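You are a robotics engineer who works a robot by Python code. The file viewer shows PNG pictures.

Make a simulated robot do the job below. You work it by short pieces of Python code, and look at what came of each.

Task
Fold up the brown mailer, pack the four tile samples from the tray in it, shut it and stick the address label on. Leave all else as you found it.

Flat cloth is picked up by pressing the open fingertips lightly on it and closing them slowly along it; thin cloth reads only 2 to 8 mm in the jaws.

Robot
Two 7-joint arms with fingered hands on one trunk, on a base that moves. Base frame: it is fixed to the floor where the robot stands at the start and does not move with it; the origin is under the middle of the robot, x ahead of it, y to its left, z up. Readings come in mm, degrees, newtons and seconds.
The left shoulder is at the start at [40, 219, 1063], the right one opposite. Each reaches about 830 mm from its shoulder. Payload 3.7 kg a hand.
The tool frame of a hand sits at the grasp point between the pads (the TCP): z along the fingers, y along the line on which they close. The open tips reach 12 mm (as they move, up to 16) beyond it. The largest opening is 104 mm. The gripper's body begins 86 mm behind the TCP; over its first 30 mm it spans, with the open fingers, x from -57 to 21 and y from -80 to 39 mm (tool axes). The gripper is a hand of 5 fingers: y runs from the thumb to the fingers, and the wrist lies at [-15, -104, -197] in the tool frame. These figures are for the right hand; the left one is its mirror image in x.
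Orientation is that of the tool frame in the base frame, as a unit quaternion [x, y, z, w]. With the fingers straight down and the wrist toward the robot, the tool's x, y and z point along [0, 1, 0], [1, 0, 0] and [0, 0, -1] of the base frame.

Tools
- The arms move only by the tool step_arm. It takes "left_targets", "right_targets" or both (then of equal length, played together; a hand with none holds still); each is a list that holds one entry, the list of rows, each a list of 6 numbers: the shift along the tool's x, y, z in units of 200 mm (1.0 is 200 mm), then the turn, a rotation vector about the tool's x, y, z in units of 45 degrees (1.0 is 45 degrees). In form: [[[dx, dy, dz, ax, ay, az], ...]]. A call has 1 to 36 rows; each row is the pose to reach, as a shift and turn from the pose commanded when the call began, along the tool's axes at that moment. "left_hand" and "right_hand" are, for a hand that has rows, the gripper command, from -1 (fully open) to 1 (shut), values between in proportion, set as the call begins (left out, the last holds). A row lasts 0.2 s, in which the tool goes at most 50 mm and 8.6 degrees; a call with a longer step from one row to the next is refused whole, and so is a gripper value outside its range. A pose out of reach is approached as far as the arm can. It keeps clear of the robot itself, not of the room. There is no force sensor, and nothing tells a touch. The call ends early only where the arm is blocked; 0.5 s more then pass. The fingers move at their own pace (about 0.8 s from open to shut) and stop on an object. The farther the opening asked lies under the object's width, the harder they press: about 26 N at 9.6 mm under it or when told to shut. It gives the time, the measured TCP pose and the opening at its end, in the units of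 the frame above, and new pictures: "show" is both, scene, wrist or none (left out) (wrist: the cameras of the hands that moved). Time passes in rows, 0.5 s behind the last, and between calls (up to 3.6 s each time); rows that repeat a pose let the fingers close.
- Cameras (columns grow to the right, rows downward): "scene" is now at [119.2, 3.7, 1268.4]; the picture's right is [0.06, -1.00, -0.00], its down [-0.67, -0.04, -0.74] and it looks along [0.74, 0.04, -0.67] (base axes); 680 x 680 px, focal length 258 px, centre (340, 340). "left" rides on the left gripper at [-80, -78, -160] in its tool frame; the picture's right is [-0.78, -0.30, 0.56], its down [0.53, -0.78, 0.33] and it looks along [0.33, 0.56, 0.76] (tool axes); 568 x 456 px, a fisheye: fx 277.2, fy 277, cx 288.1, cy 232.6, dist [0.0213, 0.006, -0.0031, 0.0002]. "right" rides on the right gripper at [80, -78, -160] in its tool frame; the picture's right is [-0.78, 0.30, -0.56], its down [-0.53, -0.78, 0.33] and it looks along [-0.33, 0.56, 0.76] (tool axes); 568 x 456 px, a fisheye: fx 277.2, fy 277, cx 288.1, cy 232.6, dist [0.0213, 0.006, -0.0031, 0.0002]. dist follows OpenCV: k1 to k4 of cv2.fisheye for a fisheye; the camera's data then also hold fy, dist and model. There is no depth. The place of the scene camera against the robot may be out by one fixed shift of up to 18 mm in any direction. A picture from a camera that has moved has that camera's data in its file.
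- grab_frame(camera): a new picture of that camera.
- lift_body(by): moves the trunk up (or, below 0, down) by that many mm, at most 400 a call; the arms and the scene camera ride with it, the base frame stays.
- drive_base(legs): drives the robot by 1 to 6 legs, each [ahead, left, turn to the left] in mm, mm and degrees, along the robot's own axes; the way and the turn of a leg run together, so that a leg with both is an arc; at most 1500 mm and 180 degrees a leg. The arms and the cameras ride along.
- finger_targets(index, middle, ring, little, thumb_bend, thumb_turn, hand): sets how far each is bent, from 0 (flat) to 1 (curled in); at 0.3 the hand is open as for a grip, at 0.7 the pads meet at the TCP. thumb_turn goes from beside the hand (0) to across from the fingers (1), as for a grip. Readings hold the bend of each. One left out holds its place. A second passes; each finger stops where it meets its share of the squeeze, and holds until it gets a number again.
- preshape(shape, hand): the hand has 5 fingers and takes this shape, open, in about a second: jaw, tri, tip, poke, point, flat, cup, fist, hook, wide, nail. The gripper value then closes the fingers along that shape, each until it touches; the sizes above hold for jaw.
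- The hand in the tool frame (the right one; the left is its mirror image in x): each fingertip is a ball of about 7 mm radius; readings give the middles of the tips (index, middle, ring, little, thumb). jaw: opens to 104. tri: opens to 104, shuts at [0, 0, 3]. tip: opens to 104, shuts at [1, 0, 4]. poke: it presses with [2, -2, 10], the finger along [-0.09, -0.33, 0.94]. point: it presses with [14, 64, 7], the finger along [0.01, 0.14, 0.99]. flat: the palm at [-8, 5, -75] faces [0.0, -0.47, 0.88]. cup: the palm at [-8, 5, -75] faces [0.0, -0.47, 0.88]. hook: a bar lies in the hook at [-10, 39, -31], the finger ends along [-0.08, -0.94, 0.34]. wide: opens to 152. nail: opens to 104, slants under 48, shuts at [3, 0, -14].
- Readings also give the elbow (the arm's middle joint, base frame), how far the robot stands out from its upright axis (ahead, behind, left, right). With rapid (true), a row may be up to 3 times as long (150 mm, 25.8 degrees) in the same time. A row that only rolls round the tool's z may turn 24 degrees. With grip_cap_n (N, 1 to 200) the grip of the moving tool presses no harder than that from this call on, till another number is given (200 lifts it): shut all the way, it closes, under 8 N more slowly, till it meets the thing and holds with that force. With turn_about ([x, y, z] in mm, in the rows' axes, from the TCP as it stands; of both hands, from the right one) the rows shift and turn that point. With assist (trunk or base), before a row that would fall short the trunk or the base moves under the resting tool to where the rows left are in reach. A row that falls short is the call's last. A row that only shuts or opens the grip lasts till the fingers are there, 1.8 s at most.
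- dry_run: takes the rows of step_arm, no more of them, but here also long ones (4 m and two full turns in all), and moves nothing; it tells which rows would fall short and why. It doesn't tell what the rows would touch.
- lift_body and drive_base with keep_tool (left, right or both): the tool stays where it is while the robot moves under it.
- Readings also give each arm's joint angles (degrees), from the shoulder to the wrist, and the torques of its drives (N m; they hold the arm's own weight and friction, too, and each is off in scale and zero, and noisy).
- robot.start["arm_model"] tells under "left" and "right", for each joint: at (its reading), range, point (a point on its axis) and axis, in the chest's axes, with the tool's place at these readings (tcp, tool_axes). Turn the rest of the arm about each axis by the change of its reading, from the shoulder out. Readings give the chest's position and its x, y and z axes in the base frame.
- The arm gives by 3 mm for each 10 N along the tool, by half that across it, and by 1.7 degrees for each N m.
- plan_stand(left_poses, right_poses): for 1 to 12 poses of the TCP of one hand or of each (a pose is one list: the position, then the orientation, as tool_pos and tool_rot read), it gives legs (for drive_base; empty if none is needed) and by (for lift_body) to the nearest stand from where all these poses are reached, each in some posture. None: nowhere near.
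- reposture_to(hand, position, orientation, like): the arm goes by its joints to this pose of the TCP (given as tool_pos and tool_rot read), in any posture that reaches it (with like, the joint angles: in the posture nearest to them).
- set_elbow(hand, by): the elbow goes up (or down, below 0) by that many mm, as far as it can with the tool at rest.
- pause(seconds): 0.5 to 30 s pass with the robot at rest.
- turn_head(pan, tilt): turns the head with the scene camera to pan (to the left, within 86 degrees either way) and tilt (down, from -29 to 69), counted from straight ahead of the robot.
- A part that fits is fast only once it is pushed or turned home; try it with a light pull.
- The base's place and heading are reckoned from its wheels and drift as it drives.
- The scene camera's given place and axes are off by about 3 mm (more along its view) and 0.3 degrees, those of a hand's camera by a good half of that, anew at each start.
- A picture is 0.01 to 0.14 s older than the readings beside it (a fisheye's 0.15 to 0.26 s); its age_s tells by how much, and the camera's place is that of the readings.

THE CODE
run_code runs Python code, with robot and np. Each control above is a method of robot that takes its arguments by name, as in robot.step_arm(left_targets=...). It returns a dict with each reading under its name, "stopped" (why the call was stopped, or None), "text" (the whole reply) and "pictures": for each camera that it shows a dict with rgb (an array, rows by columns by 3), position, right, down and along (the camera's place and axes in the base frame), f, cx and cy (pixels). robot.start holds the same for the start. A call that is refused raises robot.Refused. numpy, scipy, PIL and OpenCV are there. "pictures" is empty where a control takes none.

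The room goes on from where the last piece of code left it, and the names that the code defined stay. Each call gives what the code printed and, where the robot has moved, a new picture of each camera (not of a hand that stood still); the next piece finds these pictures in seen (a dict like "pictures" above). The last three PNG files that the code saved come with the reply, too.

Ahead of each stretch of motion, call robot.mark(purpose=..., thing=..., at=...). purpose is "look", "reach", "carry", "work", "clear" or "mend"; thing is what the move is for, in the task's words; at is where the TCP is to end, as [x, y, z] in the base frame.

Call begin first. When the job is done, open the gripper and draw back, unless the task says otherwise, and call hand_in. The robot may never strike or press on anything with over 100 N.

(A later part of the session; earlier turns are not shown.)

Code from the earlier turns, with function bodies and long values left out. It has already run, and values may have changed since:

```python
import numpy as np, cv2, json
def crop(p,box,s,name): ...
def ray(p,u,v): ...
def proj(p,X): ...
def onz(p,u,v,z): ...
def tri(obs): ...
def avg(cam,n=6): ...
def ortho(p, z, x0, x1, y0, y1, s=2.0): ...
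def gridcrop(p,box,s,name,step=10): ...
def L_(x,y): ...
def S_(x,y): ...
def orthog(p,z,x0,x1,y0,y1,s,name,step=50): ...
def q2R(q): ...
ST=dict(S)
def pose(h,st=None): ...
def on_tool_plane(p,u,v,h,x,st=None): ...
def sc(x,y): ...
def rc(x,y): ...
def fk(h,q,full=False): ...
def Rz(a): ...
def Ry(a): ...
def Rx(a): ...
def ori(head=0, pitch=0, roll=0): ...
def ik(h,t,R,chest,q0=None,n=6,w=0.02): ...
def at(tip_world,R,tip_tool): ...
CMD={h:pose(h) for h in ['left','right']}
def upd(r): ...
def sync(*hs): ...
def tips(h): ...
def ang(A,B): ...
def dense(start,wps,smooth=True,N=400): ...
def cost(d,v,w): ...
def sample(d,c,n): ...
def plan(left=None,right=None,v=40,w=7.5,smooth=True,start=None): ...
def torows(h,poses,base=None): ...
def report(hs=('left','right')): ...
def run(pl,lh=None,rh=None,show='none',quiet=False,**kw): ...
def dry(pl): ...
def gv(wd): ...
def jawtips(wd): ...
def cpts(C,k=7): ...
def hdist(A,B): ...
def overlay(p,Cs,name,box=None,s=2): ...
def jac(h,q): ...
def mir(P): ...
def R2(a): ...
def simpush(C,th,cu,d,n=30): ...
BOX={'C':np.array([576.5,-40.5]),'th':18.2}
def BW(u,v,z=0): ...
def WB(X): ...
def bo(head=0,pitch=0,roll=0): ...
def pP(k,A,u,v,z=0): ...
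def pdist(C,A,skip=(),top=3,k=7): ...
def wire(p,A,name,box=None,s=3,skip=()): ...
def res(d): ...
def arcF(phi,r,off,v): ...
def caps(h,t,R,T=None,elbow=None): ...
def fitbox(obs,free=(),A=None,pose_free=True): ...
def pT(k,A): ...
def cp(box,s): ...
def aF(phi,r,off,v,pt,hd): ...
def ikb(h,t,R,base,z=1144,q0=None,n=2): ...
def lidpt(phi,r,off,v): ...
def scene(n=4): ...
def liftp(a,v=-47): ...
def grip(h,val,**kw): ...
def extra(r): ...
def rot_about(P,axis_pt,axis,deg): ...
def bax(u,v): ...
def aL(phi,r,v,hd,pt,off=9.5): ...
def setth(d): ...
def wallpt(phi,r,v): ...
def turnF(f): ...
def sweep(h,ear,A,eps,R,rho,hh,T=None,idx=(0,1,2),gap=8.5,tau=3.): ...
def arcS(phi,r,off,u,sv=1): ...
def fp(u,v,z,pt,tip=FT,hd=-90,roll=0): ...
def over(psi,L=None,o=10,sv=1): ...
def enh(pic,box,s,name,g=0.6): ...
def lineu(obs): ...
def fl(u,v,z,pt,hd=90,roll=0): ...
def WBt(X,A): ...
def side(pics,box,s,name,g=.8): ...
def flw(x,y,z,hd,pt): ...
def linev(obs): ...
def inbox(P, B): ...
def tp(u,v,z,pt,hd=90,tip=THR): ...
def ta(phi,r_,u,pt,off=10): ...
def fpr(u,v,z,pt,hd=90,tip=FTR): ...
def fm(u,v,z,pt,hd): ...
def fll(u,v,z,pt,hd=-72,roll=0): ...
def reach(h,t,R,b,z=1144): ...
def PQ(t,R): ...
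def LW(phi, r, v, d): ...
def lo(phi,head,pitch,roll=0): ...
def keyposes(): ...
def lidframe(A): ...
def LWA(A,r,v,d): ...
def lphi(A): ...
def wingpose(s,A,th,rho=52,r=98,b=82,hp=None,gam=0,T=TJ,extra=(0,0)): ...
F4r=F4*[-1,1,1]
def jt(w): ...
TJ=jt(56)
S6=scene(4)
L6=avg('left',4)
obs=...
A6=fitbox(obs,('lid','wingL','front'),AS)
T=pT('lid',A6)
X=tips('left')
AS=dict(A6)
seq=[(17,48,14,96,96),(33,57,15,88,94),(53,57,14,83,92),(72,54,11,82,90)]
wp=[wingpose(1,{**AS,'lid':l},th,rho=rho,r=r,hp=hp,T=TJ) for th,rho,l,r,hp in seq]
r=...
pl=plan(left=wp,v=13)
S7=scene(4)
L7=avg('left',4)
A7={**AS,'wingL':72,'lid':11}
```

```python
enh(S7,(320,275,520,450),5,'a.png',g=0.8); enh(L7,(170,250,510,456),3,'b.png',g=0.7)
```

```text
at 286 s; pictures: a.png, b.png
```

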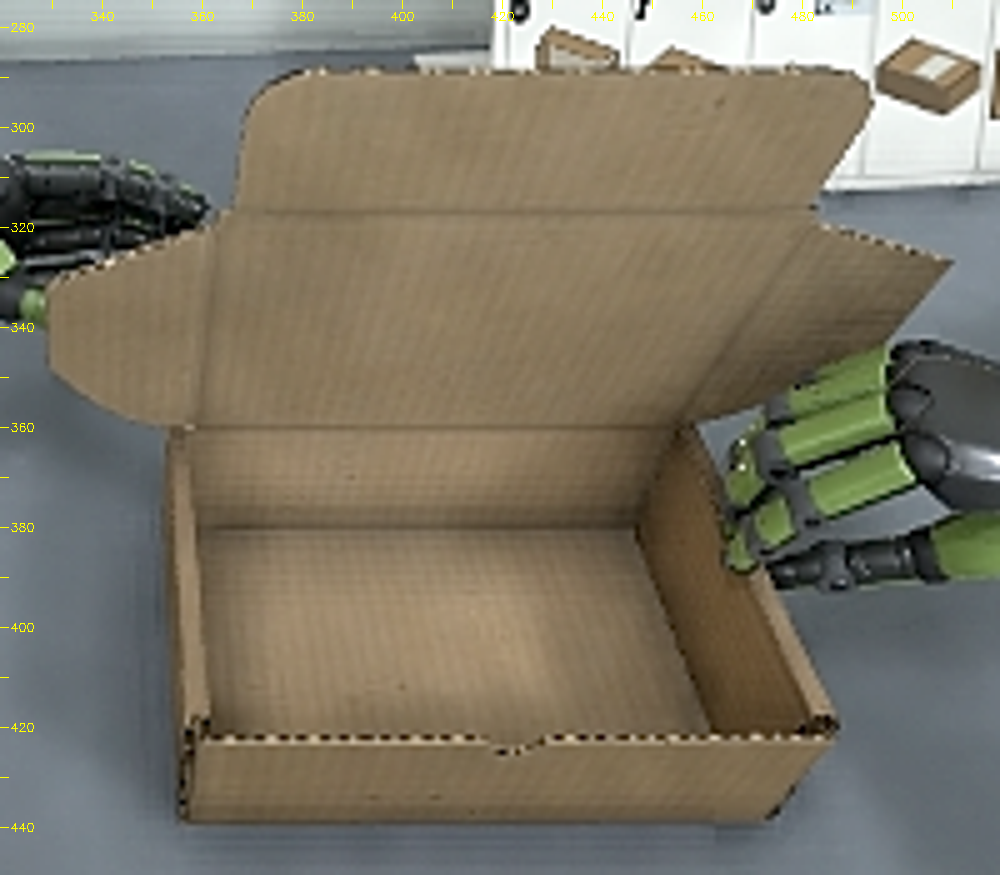

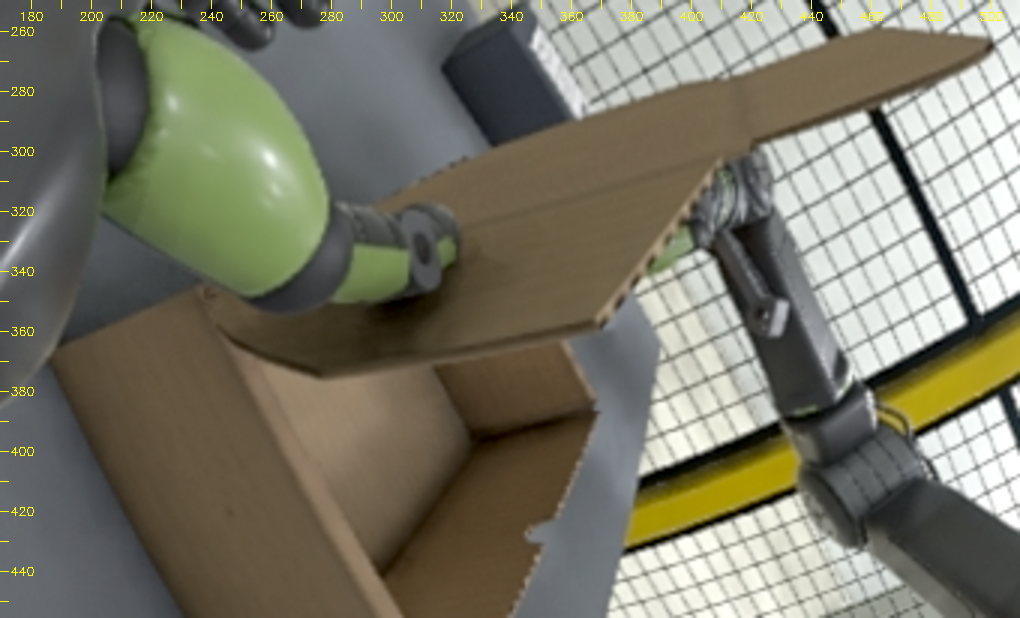

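```python
obs=[(S7,(355.5,439),'base',(-76,118,-2.5)),(S7,(473.5,439),'base',(-76,-118,-2.5)),(S7,(362.5,316.7),'lid',(299,109)),(S7,(329,331.3),'wingL',(271,174)),(S7,(510,326.7),'wingR',(271,-174)),(S7,(446.5,380),'base',(76,-111,0)),(S7,(359.5,422.5),'front',(-149,115)),(S7,(484.5,422),'front',(-149,-115)),(S7,(358.5,360),'back',(151,109)),(S7,(456,360),'back',(151,-109)),
(L7,(369,358.5),'wingL',(271,174)),(L7,(277,375.5),'wingL',(215,174)),(L7,(411,302),'wingL',(292,109)),(L7,(186,367),'base',(76,118,-2.5))]
A7=fitbox(obs,('lid','wingL','front'),AS)
T=pT('lid',A7); X=tips('left'); print(((X-T[:3,3])@T[:3,:3]-[151,109,0]).round(1))
print(WB(tips('right')).round(1))
```

```text
C [677.7 139.8] th 2.6 {'back': 87, 'lid': 16.7, 'front': 86.1, 'earBR': 90, 'earBL': 90, 'earFR': 90, 'earFL': 90, 'wingR': 0, 'wingL': 12.6, 'tuck': 0.8, 'tilt': 0, 'outL': 90, 'inL': 178, 'outR': 90, 'inR': 178, 'roll': 0, 'dz': 0} res [ 0.8  0.1 -1.9  0.8  1.2  0.4  0.3  1.   0.8  0.4 -0.2  0.7  0.3 -0.7
  0.4  0.6  0.5 -2.  -2.1 -1.5  3.3  1.1 -2.6 -1.7 -0.4 -1.3  1.   1.6]
[[ 66.9   3.1 -67.6]
 [ 51.3   3.5 -63.8]
 [ 33.8   5.7 -61.9]
 [ 18.5  17.  -63.2]
 [ 76.3  25.9  -0.3]]
[[  -4.6 -112.2   79.4]
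 [   9.4 -117.2   79.6]
 [  28.6 -122.1   82.7]
 [  40.3 -131.4   92.7]
 [  -2.6 -129.8   66.9]]
at 286 s; pictures: none, as the robot has not moved
```

```python
AS=dict(A7); Ar={**AS,'lid':8,'wingL':2}
lw=[wingpose(1,{**AS,'lid':12},6,rho=38,r=78,hp=88,T=TJ,extra=(0,-3)),wingpose(1,Ar,2,rho=56,r=80,hp=88,T=TJ,extra=(0,-2))]
rw=[fpr(0,-116,96,37,hd=80,tip=F4r),(BW(-10,-75,102),bo(78,24)),(BW(-10,0,62),bo(78,10)),(BW(-6,30,20),bo(78,4))]
pa=plan(right=rw,v=32); n=len(pa['right']); pb=plan(left=lw,v=10)
print(n,len(pb['left']))
Ll=pb['left']+[pb['left'][-1]]*(n+2-len(pb['left']))
Rr=pa['right']+[(BW(-6,30,10),bo(78,4)),(BW(-6,30,2),bo(78,4))]
pl={'left':Ll,'right':Rr}
print(dry(pl)['text'][:40])
for t,R in Rr: print(WB(t).round(),pdist(caps('right',t,R,jt(5)),{**AS,'lid':14},top=3))
for lid,th in((20,45),(15,75),(10,106)): print(pdist(caps('right',*Rr[-1],jt(5)),{**AS,'lid':lid,'wingL':th},skip=('base',),top=3))
```

```text
9 7
11 rows; every row is in reach
left fingertips at the last pose, as now bent (base frame): [[823.0, 303.0, 1018.0], [823.0, 303.0, 1001.0], [825.0, 307.0, 985.0], [829.0, 319.0, 970.0], [753.0, 311.0, 1009.0]]
right fingertips at the last pose, as now bent (base frame): [[665.0, 182.0, 853.0], [681.0, 178.0, 853.0], [699.0, 176.0, 856.0], [714.0, 175.0, 869.0], [668.0, 160.0, 853.0]]
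every row is in reach
left fingertips at
[  -2. -125.   79.] [(-6.1, 'inR', 'f1'), (-5.8, 'outR', 'f1'), (5.9, 'earBR', 'f2')]
[  -6. -119.   98.] [(2.8, 'outR', 'th'), (4.3, 'inR', 'th'), (15.3, 'wingR', 'palm')]
[ -9. -92. 101.] [(12.8, 'inR', 'th'), (14.2, 'outR', 'th'), (15.8, 'wingR', 'palm')]
[-10. -63. 100.] [(15.4, 'lid', 'palm'), (22.3, 'wingR', 'palm'), (29.3, 'tuck', 'back')]
[-11. -36.  89.] [(16.3, 'lid', 'palm'), (32.1, 'wingR', 'wrist'), (34.6, 'tuck', 'back')]
[-10. -12.  72.] [(17.9, 'lid', 'palm'), (31.7, 'wingR', 'wrist'), (32.0, 'tuck', 'wrist')]
[-9. 10. 52.] [(19.5, 'lid', 'palm'), (31.5, 'tuck', 'wrist'), (33.0, 'wingR', 'wrist')]
[-7. 24. 32.] [(19.4, 'base', 'th'), (20.7, 'lid', 'palm'), (30.5, 'tuck', 'wrist')]
[-6. 30. 20.] [(8.0, 'base', 'th'), (21.3, 'lid', 'palm'), (28.8, 'back', 'p3')]
[-6. 30. 10.] [(-2.0, 'base', 'th'), (23.2, 'lid', 'palm'), (28.3, 'back', 'p3')]
[-6. 30.  2.] [(-8.7, 'base', 'f0'), (24.8, 'lid', 'palm'), (27.8, 'back', 'p3')]
[(19.5, 'lid', 'wrist'), (20.1, 'tuck', 'wrist'), (23.1, 'wingR', 'wrist')]
[(24.5, 'lid', 'palm'), (27.8, 'back', 'p3'), (32.8, 'tuck', 'wrist')]
[(25.8, 'lid', 'palm'), (27.8, 'back', 'p3'), (42.6, 'inL', 'p0')]
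at 286 s; pictures: scene
```

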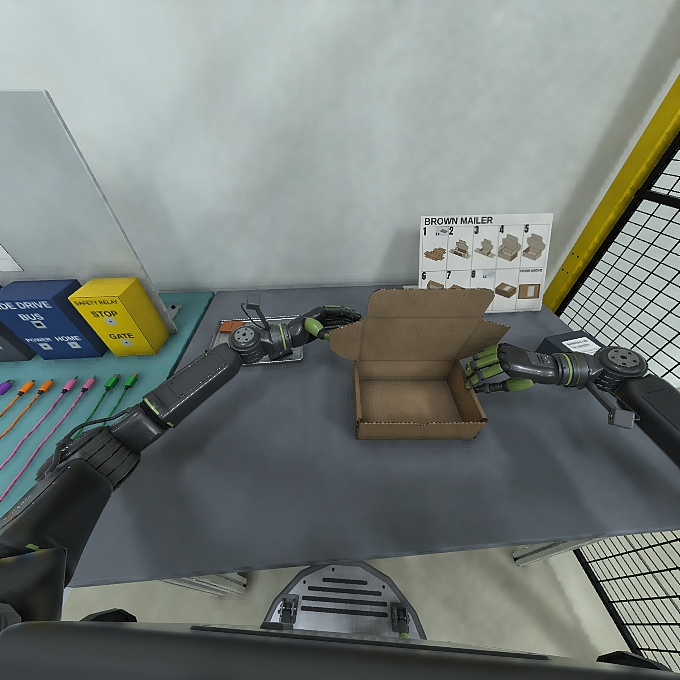

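```python
H=(3,48)
rw=[fpr(0,-118,102,37,hd=80,tip=F4r),(BW(-10,-75,106),bo(78,24)),(BW(-6,8,64),bo(78,10)),(BW(*H,20),bo(78,3))]
pa=plan(right=rw,v=32)
Rr=[CMD['right']]*1+pa['right']+[(BW(*H,10),bo(78,3)),(BW(*H,2),bo(78,3))]
pb=plan(left=lw,v=14); Ll=pb['left']+[pb['left'][-1]]*(len(Rr)-len(pb['left']))
pl={'left':Ll,'right':Rr}
print([pdist(caps('right',t,R,jt(5)),{**AS,'lid':14},skip=('base',),top=1)[0] for t,R in Rr])
for lid,th in((20,45),(15,75),(10,106)): print(pdist(caps('right',*Rr[-1],jt(5)),{**AS,'lid':lid,'wingL':th},skip=('base',),top=4))
d=dry(pl)
if 'every row' in d['text']:
    robot.mark(purpose='mend',thing='brown mailer, hold on its floor',at=[float(x) for x in Rr[-1][0]])
    run(pl); print(WB(tips('right')).round(1))
    S8=scene(4); L8=avg('left',4)
    wire(S8,Ar,'a.png',(310,240,530,470),4); wire(L8,Ar,'b.png',(150,150,568,456),2)
```

```text
[(-8.4, 'inR', 'f1'), (-6.6, 'outR', 'f1'), (9.7, 'outR', 'th'), (10.6, 'inR', 'th'), (14.5, 'lid', 'palm'), (13.2, 'lid', 'palm'), (13.4, 'lid', 'palm'), (14.3, 'lid', 'palm'), (14.3, 'lid', 'palm'), (13.0, 'lid', 'palm'), (12.2, 'lid', 'palm'), (14.2, 'lid', 'palm'), (15.7, 'lid', 'palm')]
[(9.6, 'lid', 'wrist'), (10.6, 'tuck', 'wrist'), (18.7, 'back', 'p3'), (24.1, 'inL', 'p0')]
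[(15.4, 'lid', 'palm'), (18.7, 'back', 'p3'), (23.2, 'tuck', 'wrist'), (24.1, 'inL', 'p0')]
[(16.6, 'lid', 'palm'), (18.7, 'back', 'p3'), (24.1, 'inL', 'p0'), (25.4, 'earBL', 'p0')]
13 rows; every row is in reach
left fingertips at the last pose, as now bent (base frame): [[823.0, 303.0, 1018.0], [823.0, 303.0, 1001.0], [825.0, 307.0, 985.0], [829.0, 319.0, 970.0], [753.0, 311.0, 1009.0]]
right fingertips at the last pose, as now bent (base frame): [[674.0, 200.0, 853.0], [689.0, 196.0, 853.0], [707.0, 194.0, 856.0], [722.0, 193.0, 869.0], [676.0, 178.0, 853.0]]
STOPPED stopped in row 10 (right hand): the arm was blocked; the commanded pose is now the measured one
time_s: 288.0
left_tool_pos: [793.0, 316.5, 1011.1]
left_tool_rot: [0.535, 0.463, -0.516, 0.482]
left_gripper_width: 55.4
left_shape: jaw
left_bend: [0.49, 0.49, 0.48, 0.48, 0.49, 1.0]
left_fingertips: [[-5.7, 34.7, 3.5], [10.4, 34.6, 3.1], [27.8, 36.1, 0.3], [42.4, 37.3, -12.0], [0.2, -36.6, 2.9]]
left_joint angles: [42.3, 39.3, -45.2, 89.6, 131.0, -26.1, 13.8]
left_joint torques: [11.07, 3.38, 5.75, 3.75, 0.46, -0.31, -0.19]
left_elbow: [455.1, 671.5, 967.4]
right_tool_pos: [679.6, 154.8, 938.8]
right_tool_rot: [0.087, 0.994, 0.063, 0.017]
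right_gripper_width: 4.1
right_shape: jaw
right_bend
left wanted [ 788.7  308.6 1011. ]
right wanted [678.5 187.9 856.3]
left tcp [ 793.   316.5 1011.1] err [0. 0. 0.] 0.0 deg w 55.4 q [42, 39, -45, 90, 131, -26, 14] elb [455. 672. 967.]
   tips tool [[-5.7, 34.7, 3.5], [10.4, 34.6, 3.1], [27.8, 36.1, 0.3], [42.4, 37.3, -12.0], [0.2, -36.6, 2.9]] tq [11.07, 3.38, 5.75, 3.75, 0.46, -0.31, -0.19]
right tcp [679.6 154.8 938.8] err [0. 0. 0.] 0.0 deg w 4.1 q [59, 47, -53, 107, 94, -68, -31] elb [ 470. -177. 1038.]
   tips tool [[5.7, 10.3, 4.2], [-11.0, 9.3, 4.0], [-28.9, 10.0, 0.4], [-42.5, 11.1, -11.4], [0.3, -13.3, 4.0]] tq [7.69, 1.15, 3.46, 2.45, 0.19, 1.65, -0.08]
[[-0.6 26.6 81.5]
 [15.5 21.9 82. ]
 [32.9 18.2 86. ]
 [45.8 14.9 98.2]
 [-0.4  2.5 78.8]]
at 288 s; pictures: scene, right, left, a.png, b.png
```

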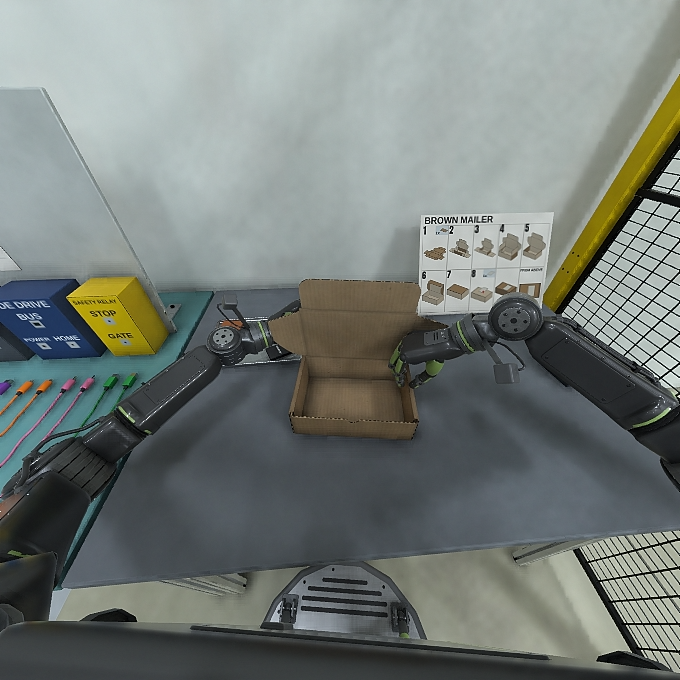

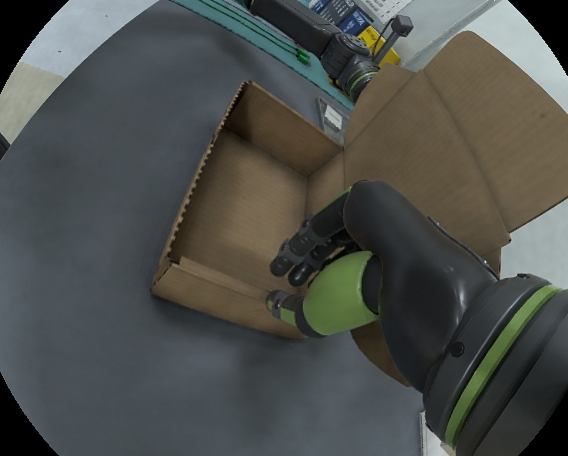

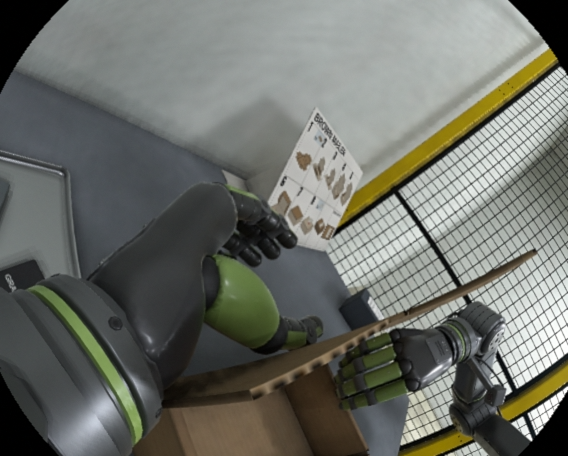

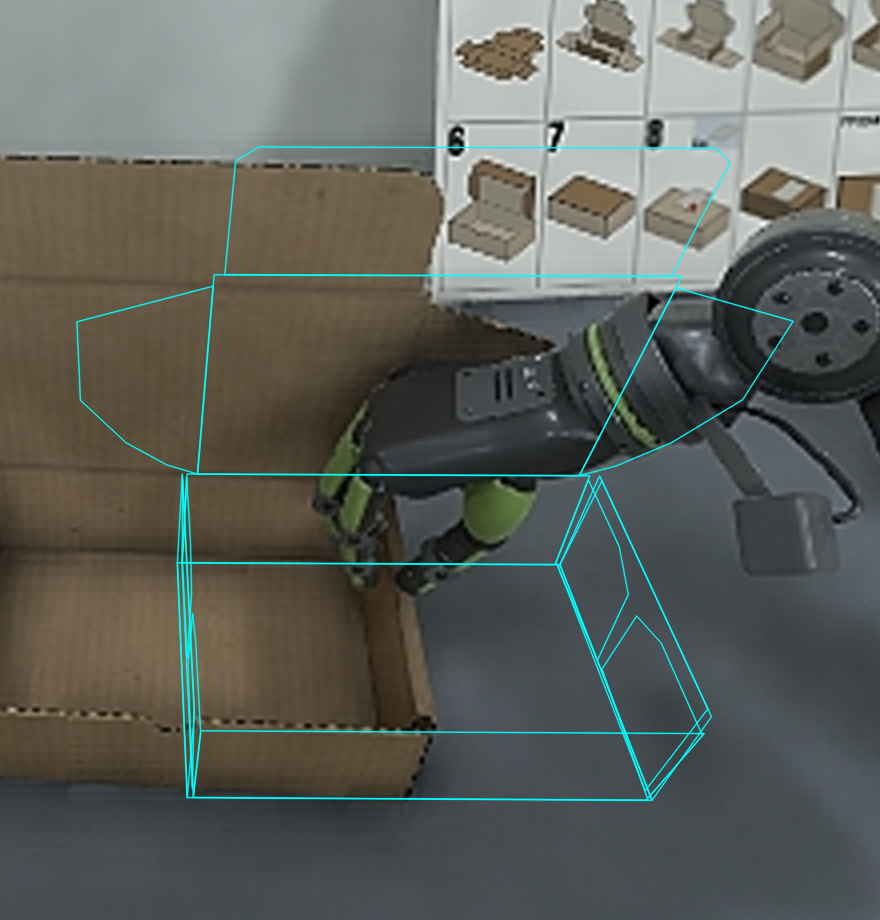

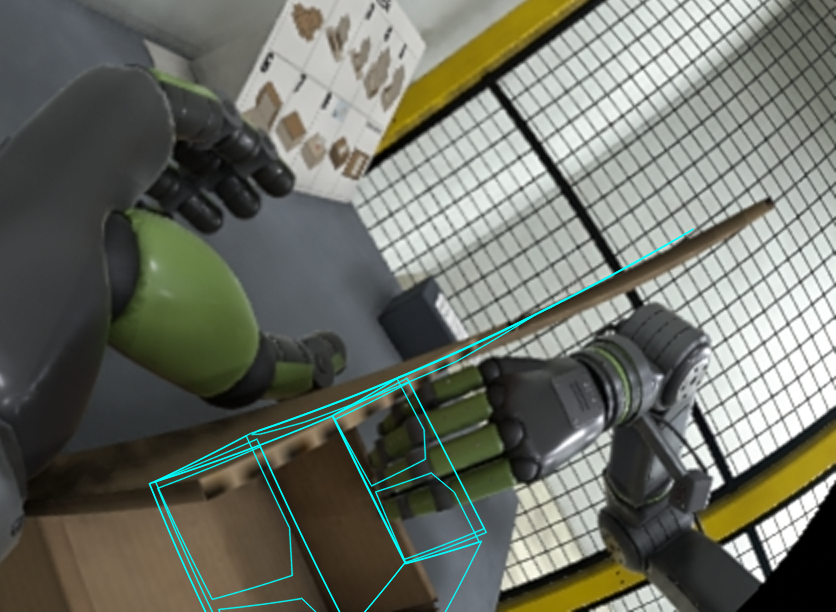

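```python
R8=avg('right',4)
enh(S8,(255,270,455,450),5,'a.png',g=0.8); enh(R8,(140,20,540,400),2.5,'b.png',g=0.7); print(r['text'][:0]); print(ST['chest position'])
```

```text
Traceback (most recent call last):
  File "code184", line 2, in <module>
    enh(S8,(255,270,455,450),5,'a.png',g=0.8); enh(R8,(140,20,540,400),2.5,'b.png',g=0.7); print(r['text'][:0]); print(ST['chest position'])
                                                                                                 ~^^^^^^^^
TypeError: 'int' object is not subscriptable
at 288 s; pictures: a.png, b.png
```

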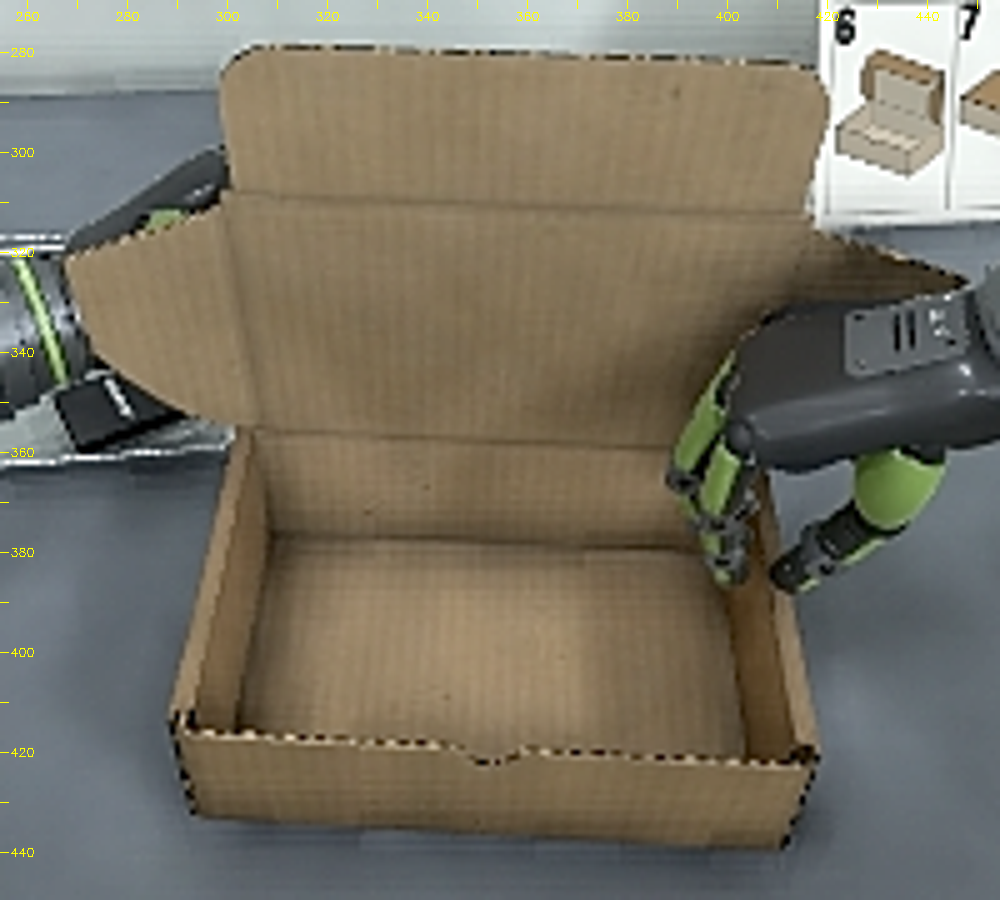

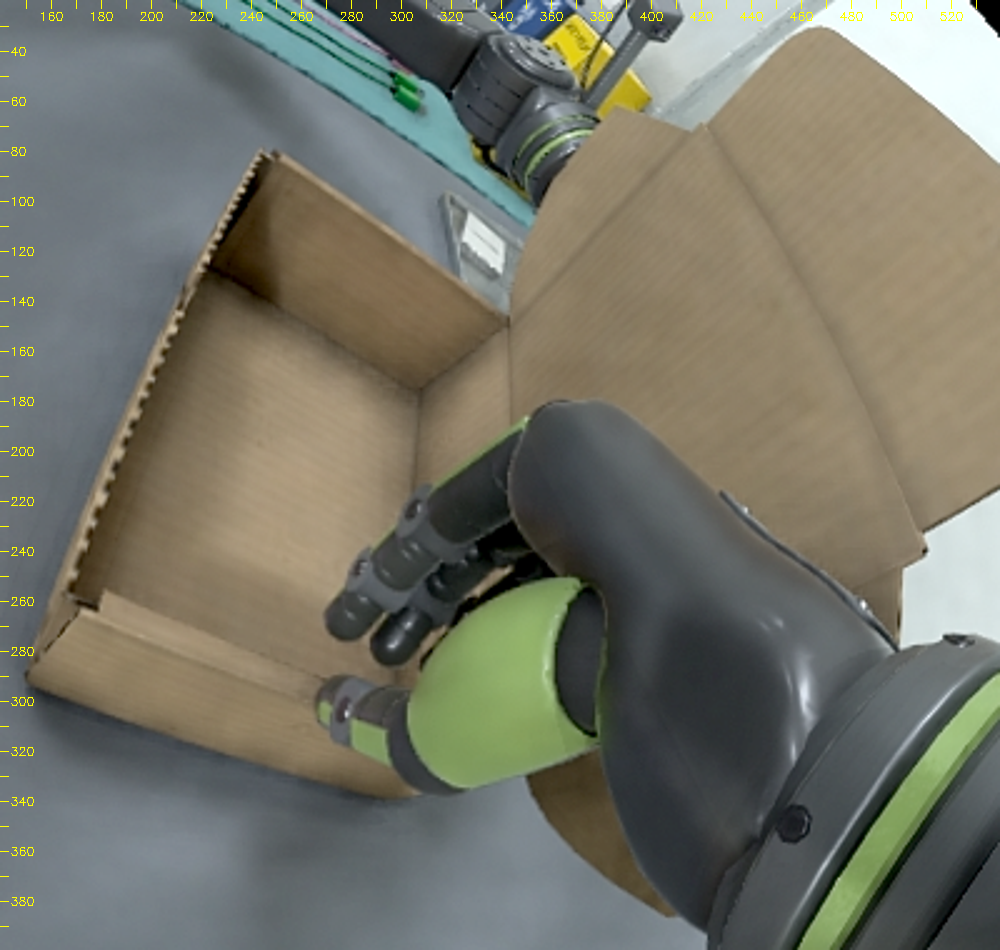

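```python
BOX['C']=np.array([680.,270.])
obs=[(S8,(293.5,432.7),'base',(-76,118,-2.5)),(S8,(411.5,439.3),'base',(-76,-118,-2.5)),(S8,(298.7,307.5),'lid',(299,109)),(S8,(267.5,321.3),'wingL',(271,174)),(S8,(308.7,376.5),'base',(76,111,0)),(S8,(291.5,415.5),'front',(-149,115)),(S8,(415.5,422.5),'front',(-149,-115)),(S8,(305.5,355),'back',(151,109)),
(R8,(149.5,290),'base',(-76,-118,-2.5)),(R8,(306.5,175),'base',(76,111,0)),(R8,(422,69),'lid',(299,109)),(R8,(509.5,239.5),'lid',(299,-109)),(R8,(388,63),'wingL',(271,174))]
A8=fitbox(obs,('lid','wingL','front'),AS); AS=dict(A8)
print(WB(tips('right')).round(1)); T=pT('lid',A8); X=tips('left'); print(((X-T[:3,3])@T[:3,:3]-[151,109,0]).round(1))
print(pdist(caps('left',*pose('left')),AS),pdist(caps('right',*pose('right')),AS,top=5)); print(ST['chest position'])
```

```text
C [679.1 265.1] th 0.8 {'back': 87, 'lid': 10.1, 'front': 85.5, 'earBR': 90, 'earBL': 90, 'earFR': 90, 'earFL': 90, 'wingR': 0, 'wingL': 8.6, 'tuck': 0.8, 'tilt': 0, 'outL': 90, 'inL': 178, 'outR': 90, 'inR': 178, 'roll': 0, 'dz': 0} res [ 1.   1.3 -2.5 -1.2 -1.2 -0.9 -1.7 -1.3 -1.3  0.1 -0.7  1.4 -0.3 -1.4
  0.2 -0.6 -1.1  1.4 -4.3  5.  -3.1  5.2 -0.2 -1.6 -2.8  2.7]
[[  -4.6  -98.7   81.5]
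 [  11.6 -102.9   82. ]
 [  29.2 -106.    86. ]
 [  42.2 -108.9   98.2]
 [  -3.6 -122.8   78.8]]
[[ 79.7 -66.9 -79. ]
 [ 63.7 -66.5 -77.5]
 [ 46.2 -63.9 -77.8]
 [ 31.4 -51.9 -79.2]
 [ 79.9 -57.7  -8. ]]
[(-18.2, 'wingL', 'wrist'), (-2.5, 'lid', 'th'), (47.0, 'outL', 'palm')] [(-5.7, 'outR', 'th'), (-3.2, 'inR', 'th'), (8.2, 'earBR', 'f2'), (9.4, 'earFR', 'th'), (13.2, 'lid', 'palm')]
[236.1, 265.7, 1143.6]
at 288 s; pictures: none, as the robot has not moved
```

```python
Ar={**AS,'lid':7,'wingL':0}
tL,RL=CMD['left']; ub=np.r_[R2(BOX['th'])@[1,0],0]; vb=np.r_[R2(BOX['th'])@[0,1],0]
stL=wingpose(1,Ar,0,rho=57,r=80,hp=92,b=86,T=TJ,extra=(0,-8))
lw=[(tL+ub*26+vb*14,RL),(stL[0]+ub*10-vb*45,stL[1]),stL]
pb=plan(left=lw,v=26)
for t,R in pb['left']: print(WB(t).round(),pdist(caps('left',t,R,TJ),Ar,top=2))
d=dry(pb); print(d['text'])
q,e,mg,el,wr=ikb('left',*stL,(234.8,262.7,0),q0=np.array(ST['left_joint angles']),n=1); print(q.round(),mg,el.round(),wr.round())
```

```text
[125.  53. 157.] [(-17.2, 'wingL', 'wrist'), (4.1, 'lid', 'th')]
[141.  64. 157.] [(0.5, 'wingL', 'wrist'), (19.6, 'lid', 'th')]
[140.  88. 156.] [(18.6, 'wingL', 'thenar'), (19.0, 'lid', 'th')]
[139. 112. 155.] [(16.0, 'wingL', 'thenar'), (17.8, 'lid', 'th')]
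[136. 136. 155.] [(14.5, 'wingL', 'th'), (26.7, 'lid', 'th')]
[131. 156. 155.] [(9.9, 'wingL', 'th'), (41.2, 'lid', 'th')]
[128. 167. 155.] [(6.9, 'wingL', 'th'), (50.0, 'lid', 'th')]
7 rows; every row is in reach
left fingertips at the last pose, as now bent (base frame): [[836.0, 426.0, 1015.0], [835.0, 426.0, 998.0], [836.0, 430.0, 981.0], [838.0, 442.0, 966.0], [765.0, 430.0, 1011.0]]
every row is in reach
left fingertips at the last pose, as now bent (base frame): [[836.0, 426.0, 1015.0], [835.0, 426.0, 998.0], [836.0, 430.0, 981.0], [838.0, 442.0, 966.0], [765.0, 430.0, 1011.0]]
[ 30.  31.  -9.  82. 108. -55.  26.] 54.202767727530286 [428. 645. 919.] [711. 637. 997.]
at 288 s; pictures: scene
```

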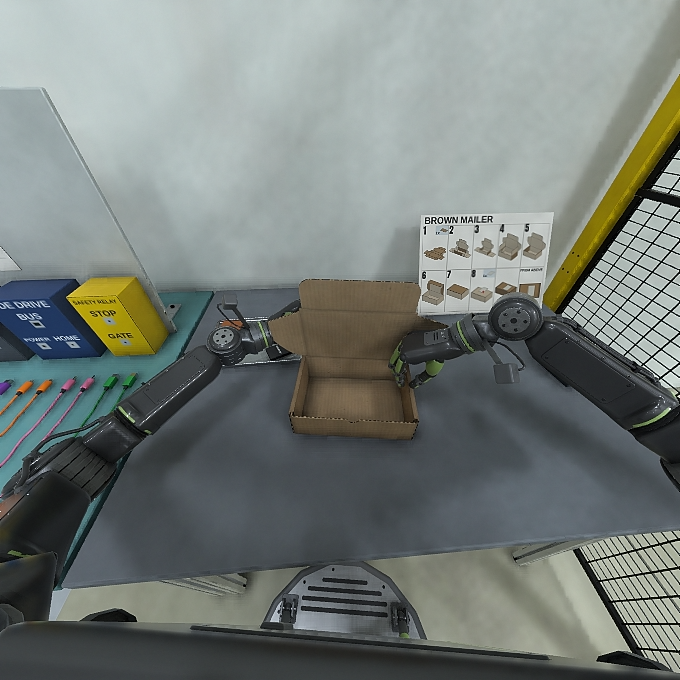

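```python
robot.mark(purpose='mend',thing='brown mailer, left wing of the lid',at=[float(x) for x in stL[0]])
r=upd(robot.set_elbow(hand='left',by=90)); print(r['stopped'],ST['left_elbow'],ST['left_joint angles'])
run(pb); report(['right'])
S9=scene(4); R9=avg('right',4); L9=avg('left',4)
wire(S9,Ar,'a.png',(240,250,460,460),4); wire(R9,Ar,'b.png',(100,0,568,400),2)
```

```text
None [469.3, 691.0, 1002.0] [51.4, 44.6, -60.4, 89.8, 156.2, -20.6, -4.3]
left tcp [ 802.4  430.2 1009.8] err [-2.3 -3.5  0.8] 0.5 deg w 55.5 q [40, 50, -40, 84, 143, -36, 9] elb [421. 715. 992.]
   tips tool [[-5.7, 34.7, 3.5], [10.4, 34.6, 3.1], [27.8, 36.1, 0.3], [42.4, 37.3, -12.0], [0.2, -36.6, 2.9]] tq [10.04, 6.95, 6.79, 1.83, 0.7, -0.35, -0.18]
right tcp [677.  155.7 934.2] err [-2.6  0.9 -4.6] 0.5 deg w 4.1 q [58, 47, -53, 107, 94, -68, -31] elb [ 471. -178. 1033.]
   tips tool [[5.7, 10.3, 4.2], [-9.9, 10.5, 4.5], [-28.9, 10.0, 0.4], [-42.5, 11.1, -11.4], [-0.7, -11.1, 2.8]] tq [10.72, 3.05, 6.52, 3.0, 0.28, 1.17, -0.02]
at 292 s; pictures: scene, right, left, a.png, b.png
```

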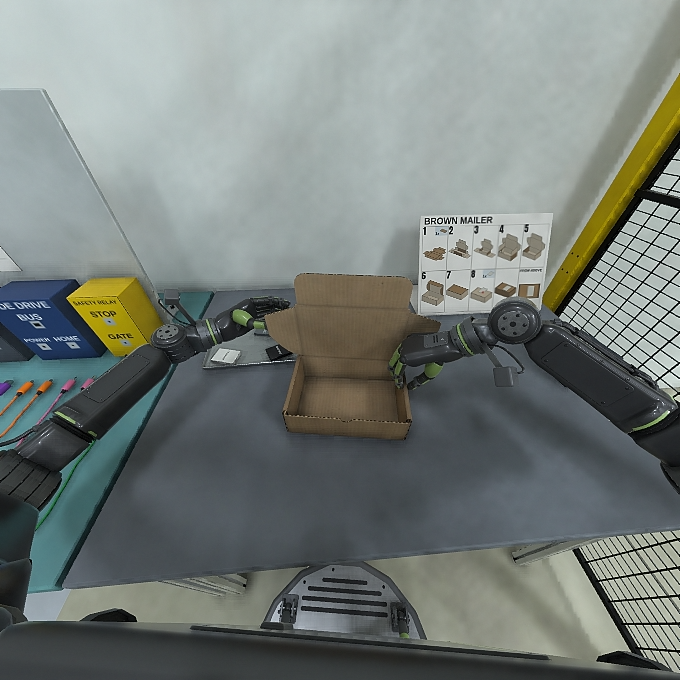

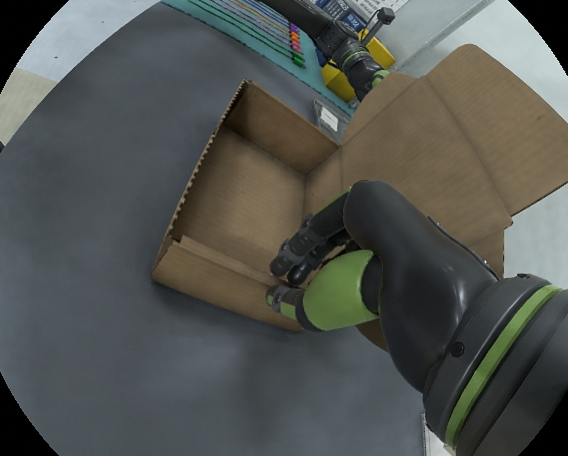

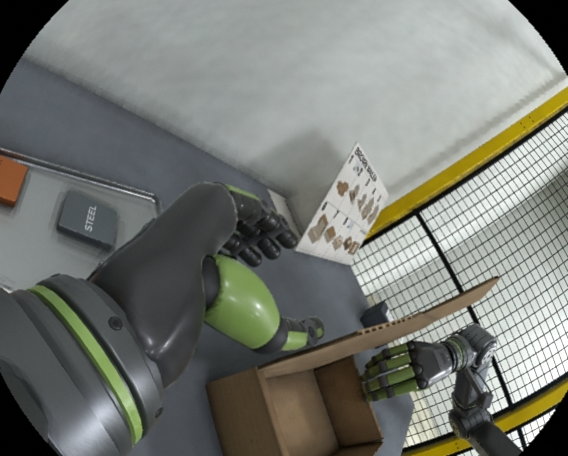

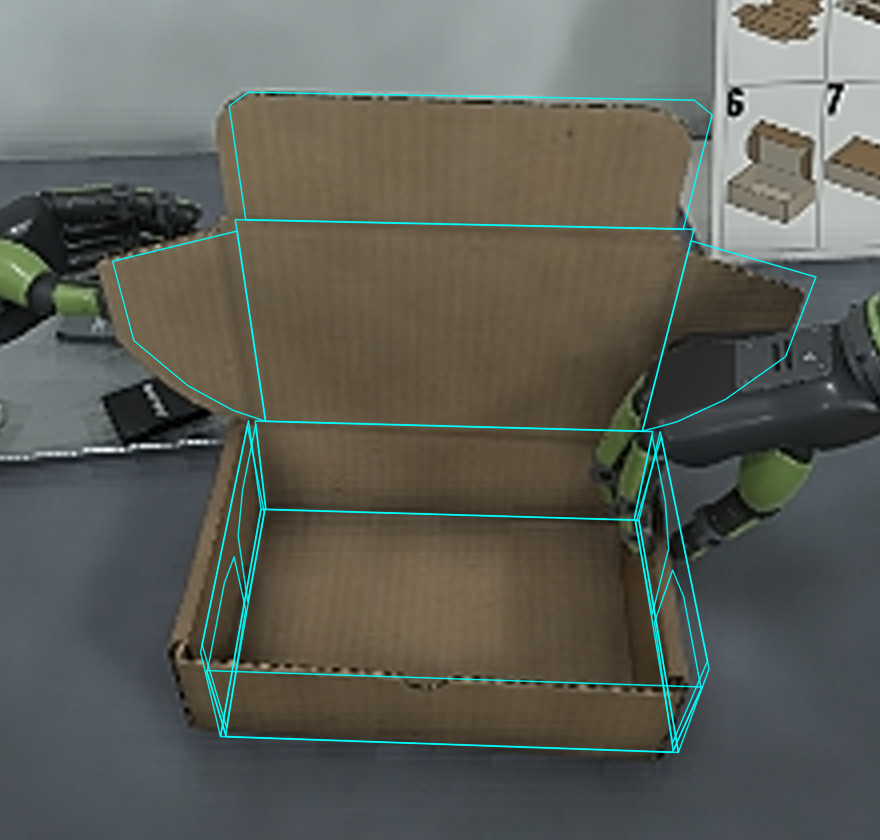

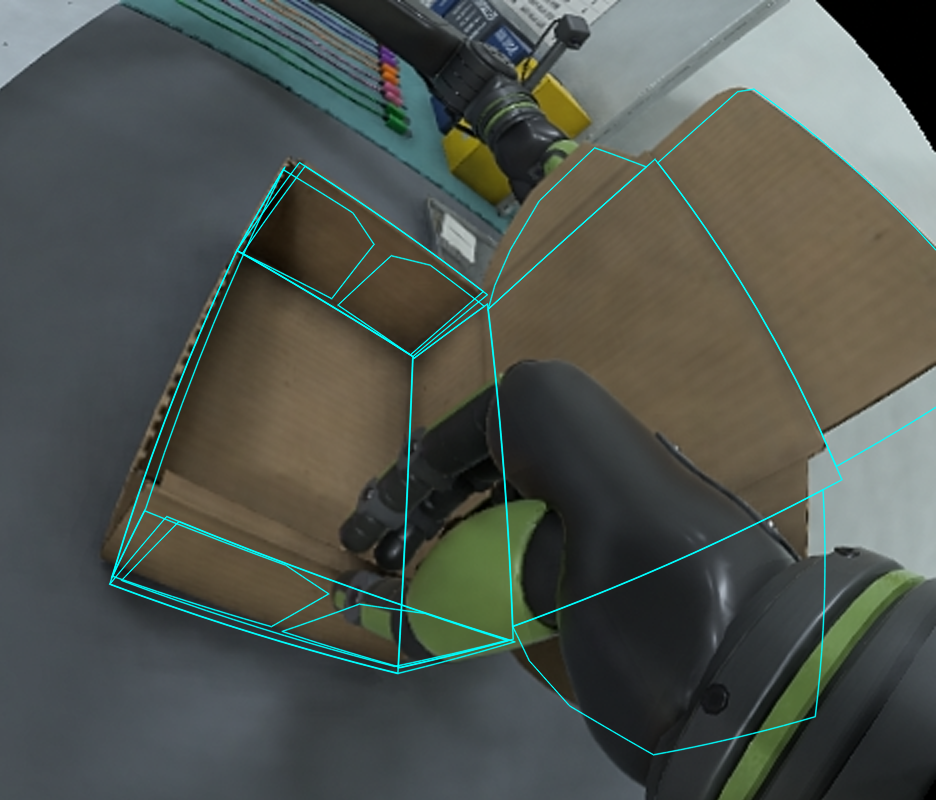

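```python
sync('right'); sync('left')
enh(S9,(255,265,455,450),5,'a.png',g=0.8); enh(L9,(195,265,510,456),3,'b.png',g=0.7)
```

```text
at 292 s; pictures: a.png, b.png
```

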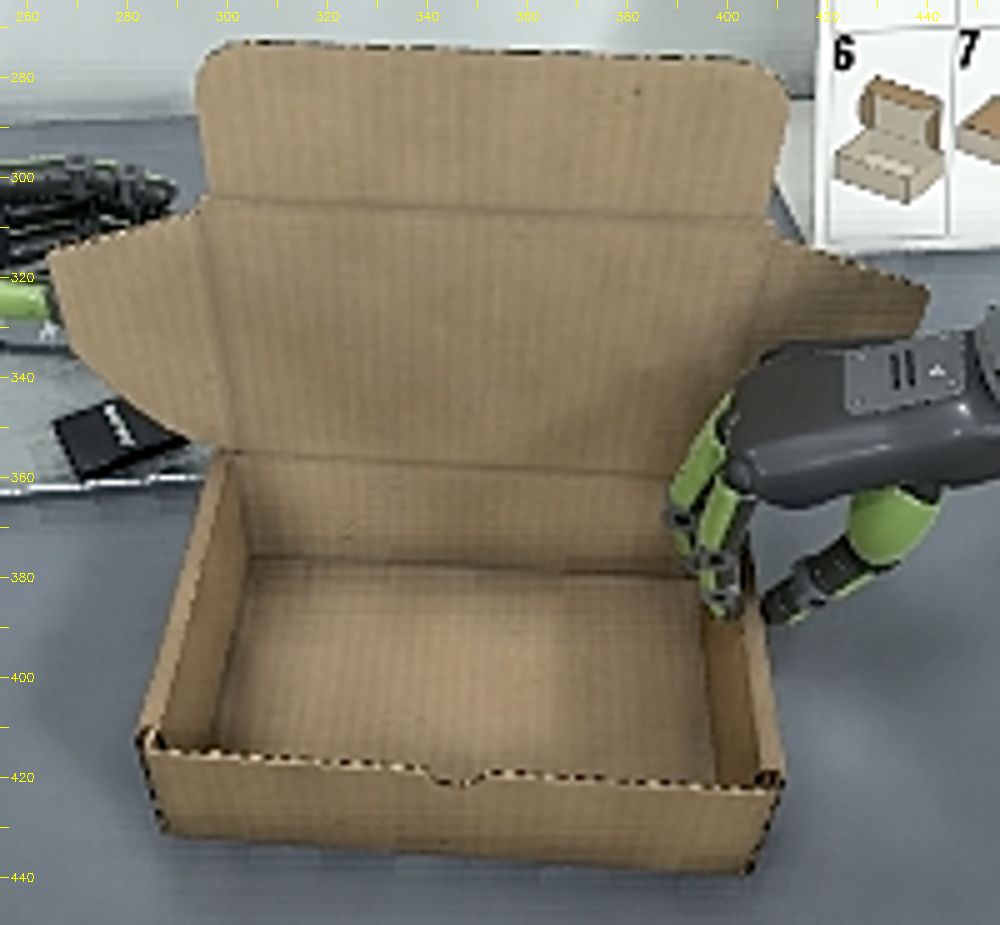

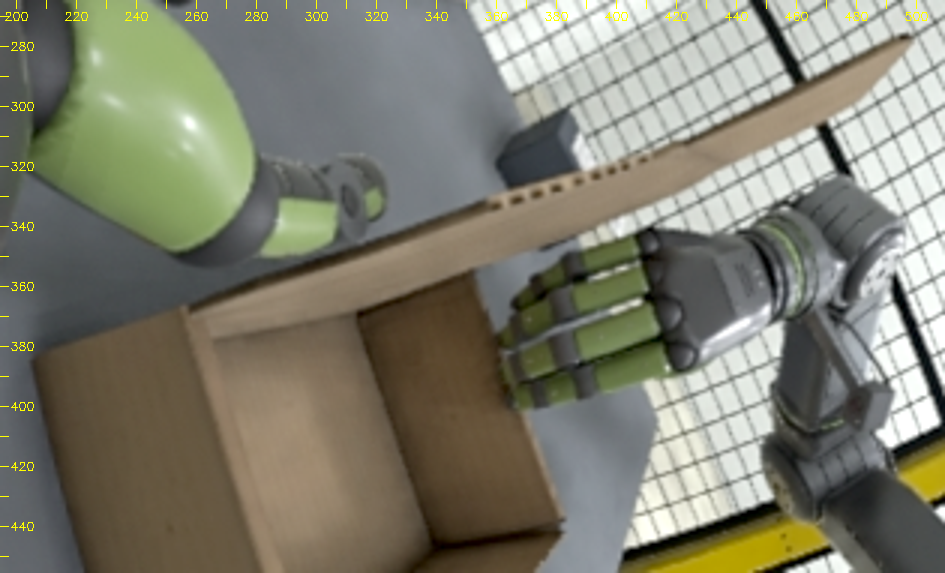

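```python
obs=[(S9,(287.3,431),'base',(-76,118,-2.5)),(S9,(404.5,439.3),'base',(-76,-118,-2.5)),(S9,(294.5,303.7),'lid',(299,109)),(S9,(409.3,308.5),'lid',(299,-109)),(S9,(264,315.7),'wingL',(271,174)),(S9,(440.7,322.3),'wingR',(271,-174)),(S9,(304,375.7),'base',(76,111,0)),(S9,(285,414.5),'front',(-149,115)),(S9,(409,422.5),'front',(-149,-115)),(S9,(300.5,355),'back',(151,109)),
(L9,(205.5,384.5),'base',(76,118,-2.5)),(L9,(356.5,332),'wingL',(271,174)),(L9,(423,312.5),'lid',(299,109))]
AS=fitbox(obs,('lid','wingL','wingR','front'),AS)
print(WB(tips('right')).round(1)); T=pT('lid',AS); X=tips('left'); print(((X-T[:3,3])@T[:3,:3]-[151,109,0]).round(1))
tR,RR=CMD['right']; c=WB(tR); H=(0,45)
up=[(BW(c[0]-3,c[1],c[2]+14),RR),(BW(c[0]-8,c[1]+2,c[2]+30),RR),(BW(c[0]-10,c[1]+10,c[2]+36),RR)]
rw=[(BW(-14,-60,112),bo(80,7)),(BW(-8,10,70),bo(80,5)),(BW(*H,22),bo(80,3))]
pa=plan(right=rw,v=30,start={'right':up[-1]})
Rr=up+pa['right']+[(BW(*H,11),bo(80,3)),(BW(*H,2),bo(80,3))]
for t,R in Rr: print(WB(t).round(),pdist(caps('right',t,R,jt(5)),AS,skip=('base',),top=2))
print(dry({'right':Rr})['text'][:40])
```

```text
C [681.8 276.8] th -1.0 {'back': 87, 'lid': 8.8, 'front': 83.9, 'earBR': 90, 'earBL': 90, 'earFR': 90, 'earFL': 90, 'wingR': 4.6, 'wingL': 2.3, 'tuck': 0.8, 'tilt': 0, 'outL': 90, 'inL': 178, 'outR': 90, 'inR': 178, 'roll': 0, 'dz': 0} res [ 1.3 -0.1 -2.5 -1.1 -1.1  0.2 -1.2 -0.1 -0.9 -1.4 -1.1  0.2  0.1 -0.9
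 -1.   0.2 -1.6 -0.3  1.8 -2.3 -0.1  0.6  6.1 -1.7  0.8 -0. ]
[[  -6.6 -109.6   77. ]
 [   8.8 -111.9   77.1]
 [  27.3 -115.9   81.4]
 [  40.4 -118.6   93.6]
 [  -3.7 -131.7   75.6]]
[[ 77.6  41.7 -81. ]
 [ 61.6  42.1 -78.8]
 [ 44.2  44.9 -78.2]
 [ 29.5  57.2 -78. ]
 [ 80.8  44.9  -9.6]]
[  -6. -121.   94.] [(4.2, 'inR', 'f1'), (5.1, 'outR', 'f1')]
[ -11. -119.  110.] [(18.7, 'outR', 'th'), (19.6, 'inR', 'th')]
[ -13. -111.  116.] [(23.0, 'outR', 'th'), (23.2, 'inR', 'th')]
[-13. -98. 116.] [(23.7, 'lid', 'palm'), (23.9, 'inR', 'th')]
[-14. -73. 114.] [(23.6, 'lid', 'palm'), (29.9, 'tuck', 'palm')]
[-14. -44. 108.] [(23.8, 'lid', 'palm'), (33.5, 'tuck', 'palm')]
[-12. -18.  93.] [(23.1, 'lid', 'palm'), (35.8, 'tuck', 'wrist')]
[-9.  4. 75.] [(21.9, 'lid', 'palm'), (35.0, 'tuck', 'wrist')]
[-5. 25. 54.] [(20.4, 'lid', 'palm'), (33.5, 'back', 'f3')]
[-2. 39. 34.] [(18.9, 'lid', 'palm'), (26.0, 'back', 'p3')]
[-0. 45. 22.] [(18.0, 'lid', 'palm'), (23.3, 'back', 'p3')]
[-0. 45. 11.] [(19.1, 'lid', 'palm'), (22.8, 'back', 'p3')]
[-0. 45.  2.] [(20.0, 'lid', 'palm'), (21.9, 'back', 'palm')]
13 rows; every row is in reach
right fingertips at the last pose, as now bent (base frame): [[679.0, 332.0, 854.0], [694.0, 329.0, 854.0], [712.0, 325.0, 857.0], [727.0, 324.0, 870.0], [681.0, 310.0, 854.0]]
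every row is in reach
right fingertips a
at 292 s; pictures: scene
```

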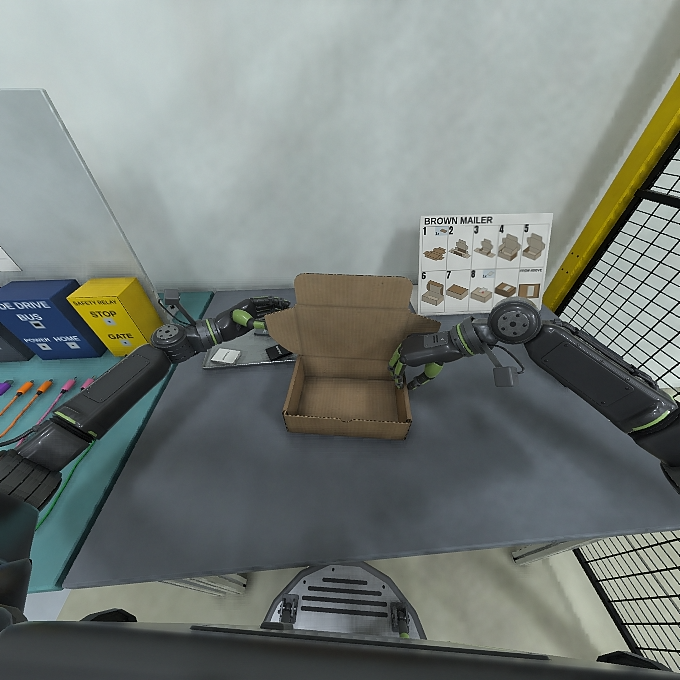

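```python
robot.mark(purpose='mend',thing='brown mailer, hold on its floor',at=[float(x) for x in Rr[-1][0]])
run({'right':up[:2]},rh=gv(14))
S10=scene(3); wire(S10,AS,'a.png',(240,250,460,460),4)
```

```text
right tcp [669.2 157.5 965.2] err [ 0.2 -0.3  1. ] 0.2 deg w 16.1 q [61, 48, -52, 110, 96, -70, -28] elb [ 472. -182. 1049.]
   tips tool [[6.4, 14.3, 3.5], [-11.0, 14.2, 4.1], [-27.7, 15.3, 0.9], [-43.2, 16.4, -12.1], [-0.2, -14.6, 2.7]] tq [10.24, 3.01, 6.07, 2.1, 0.32, 1.23, -0.01]
at 293 s; pictures: scene, right, a.png
```

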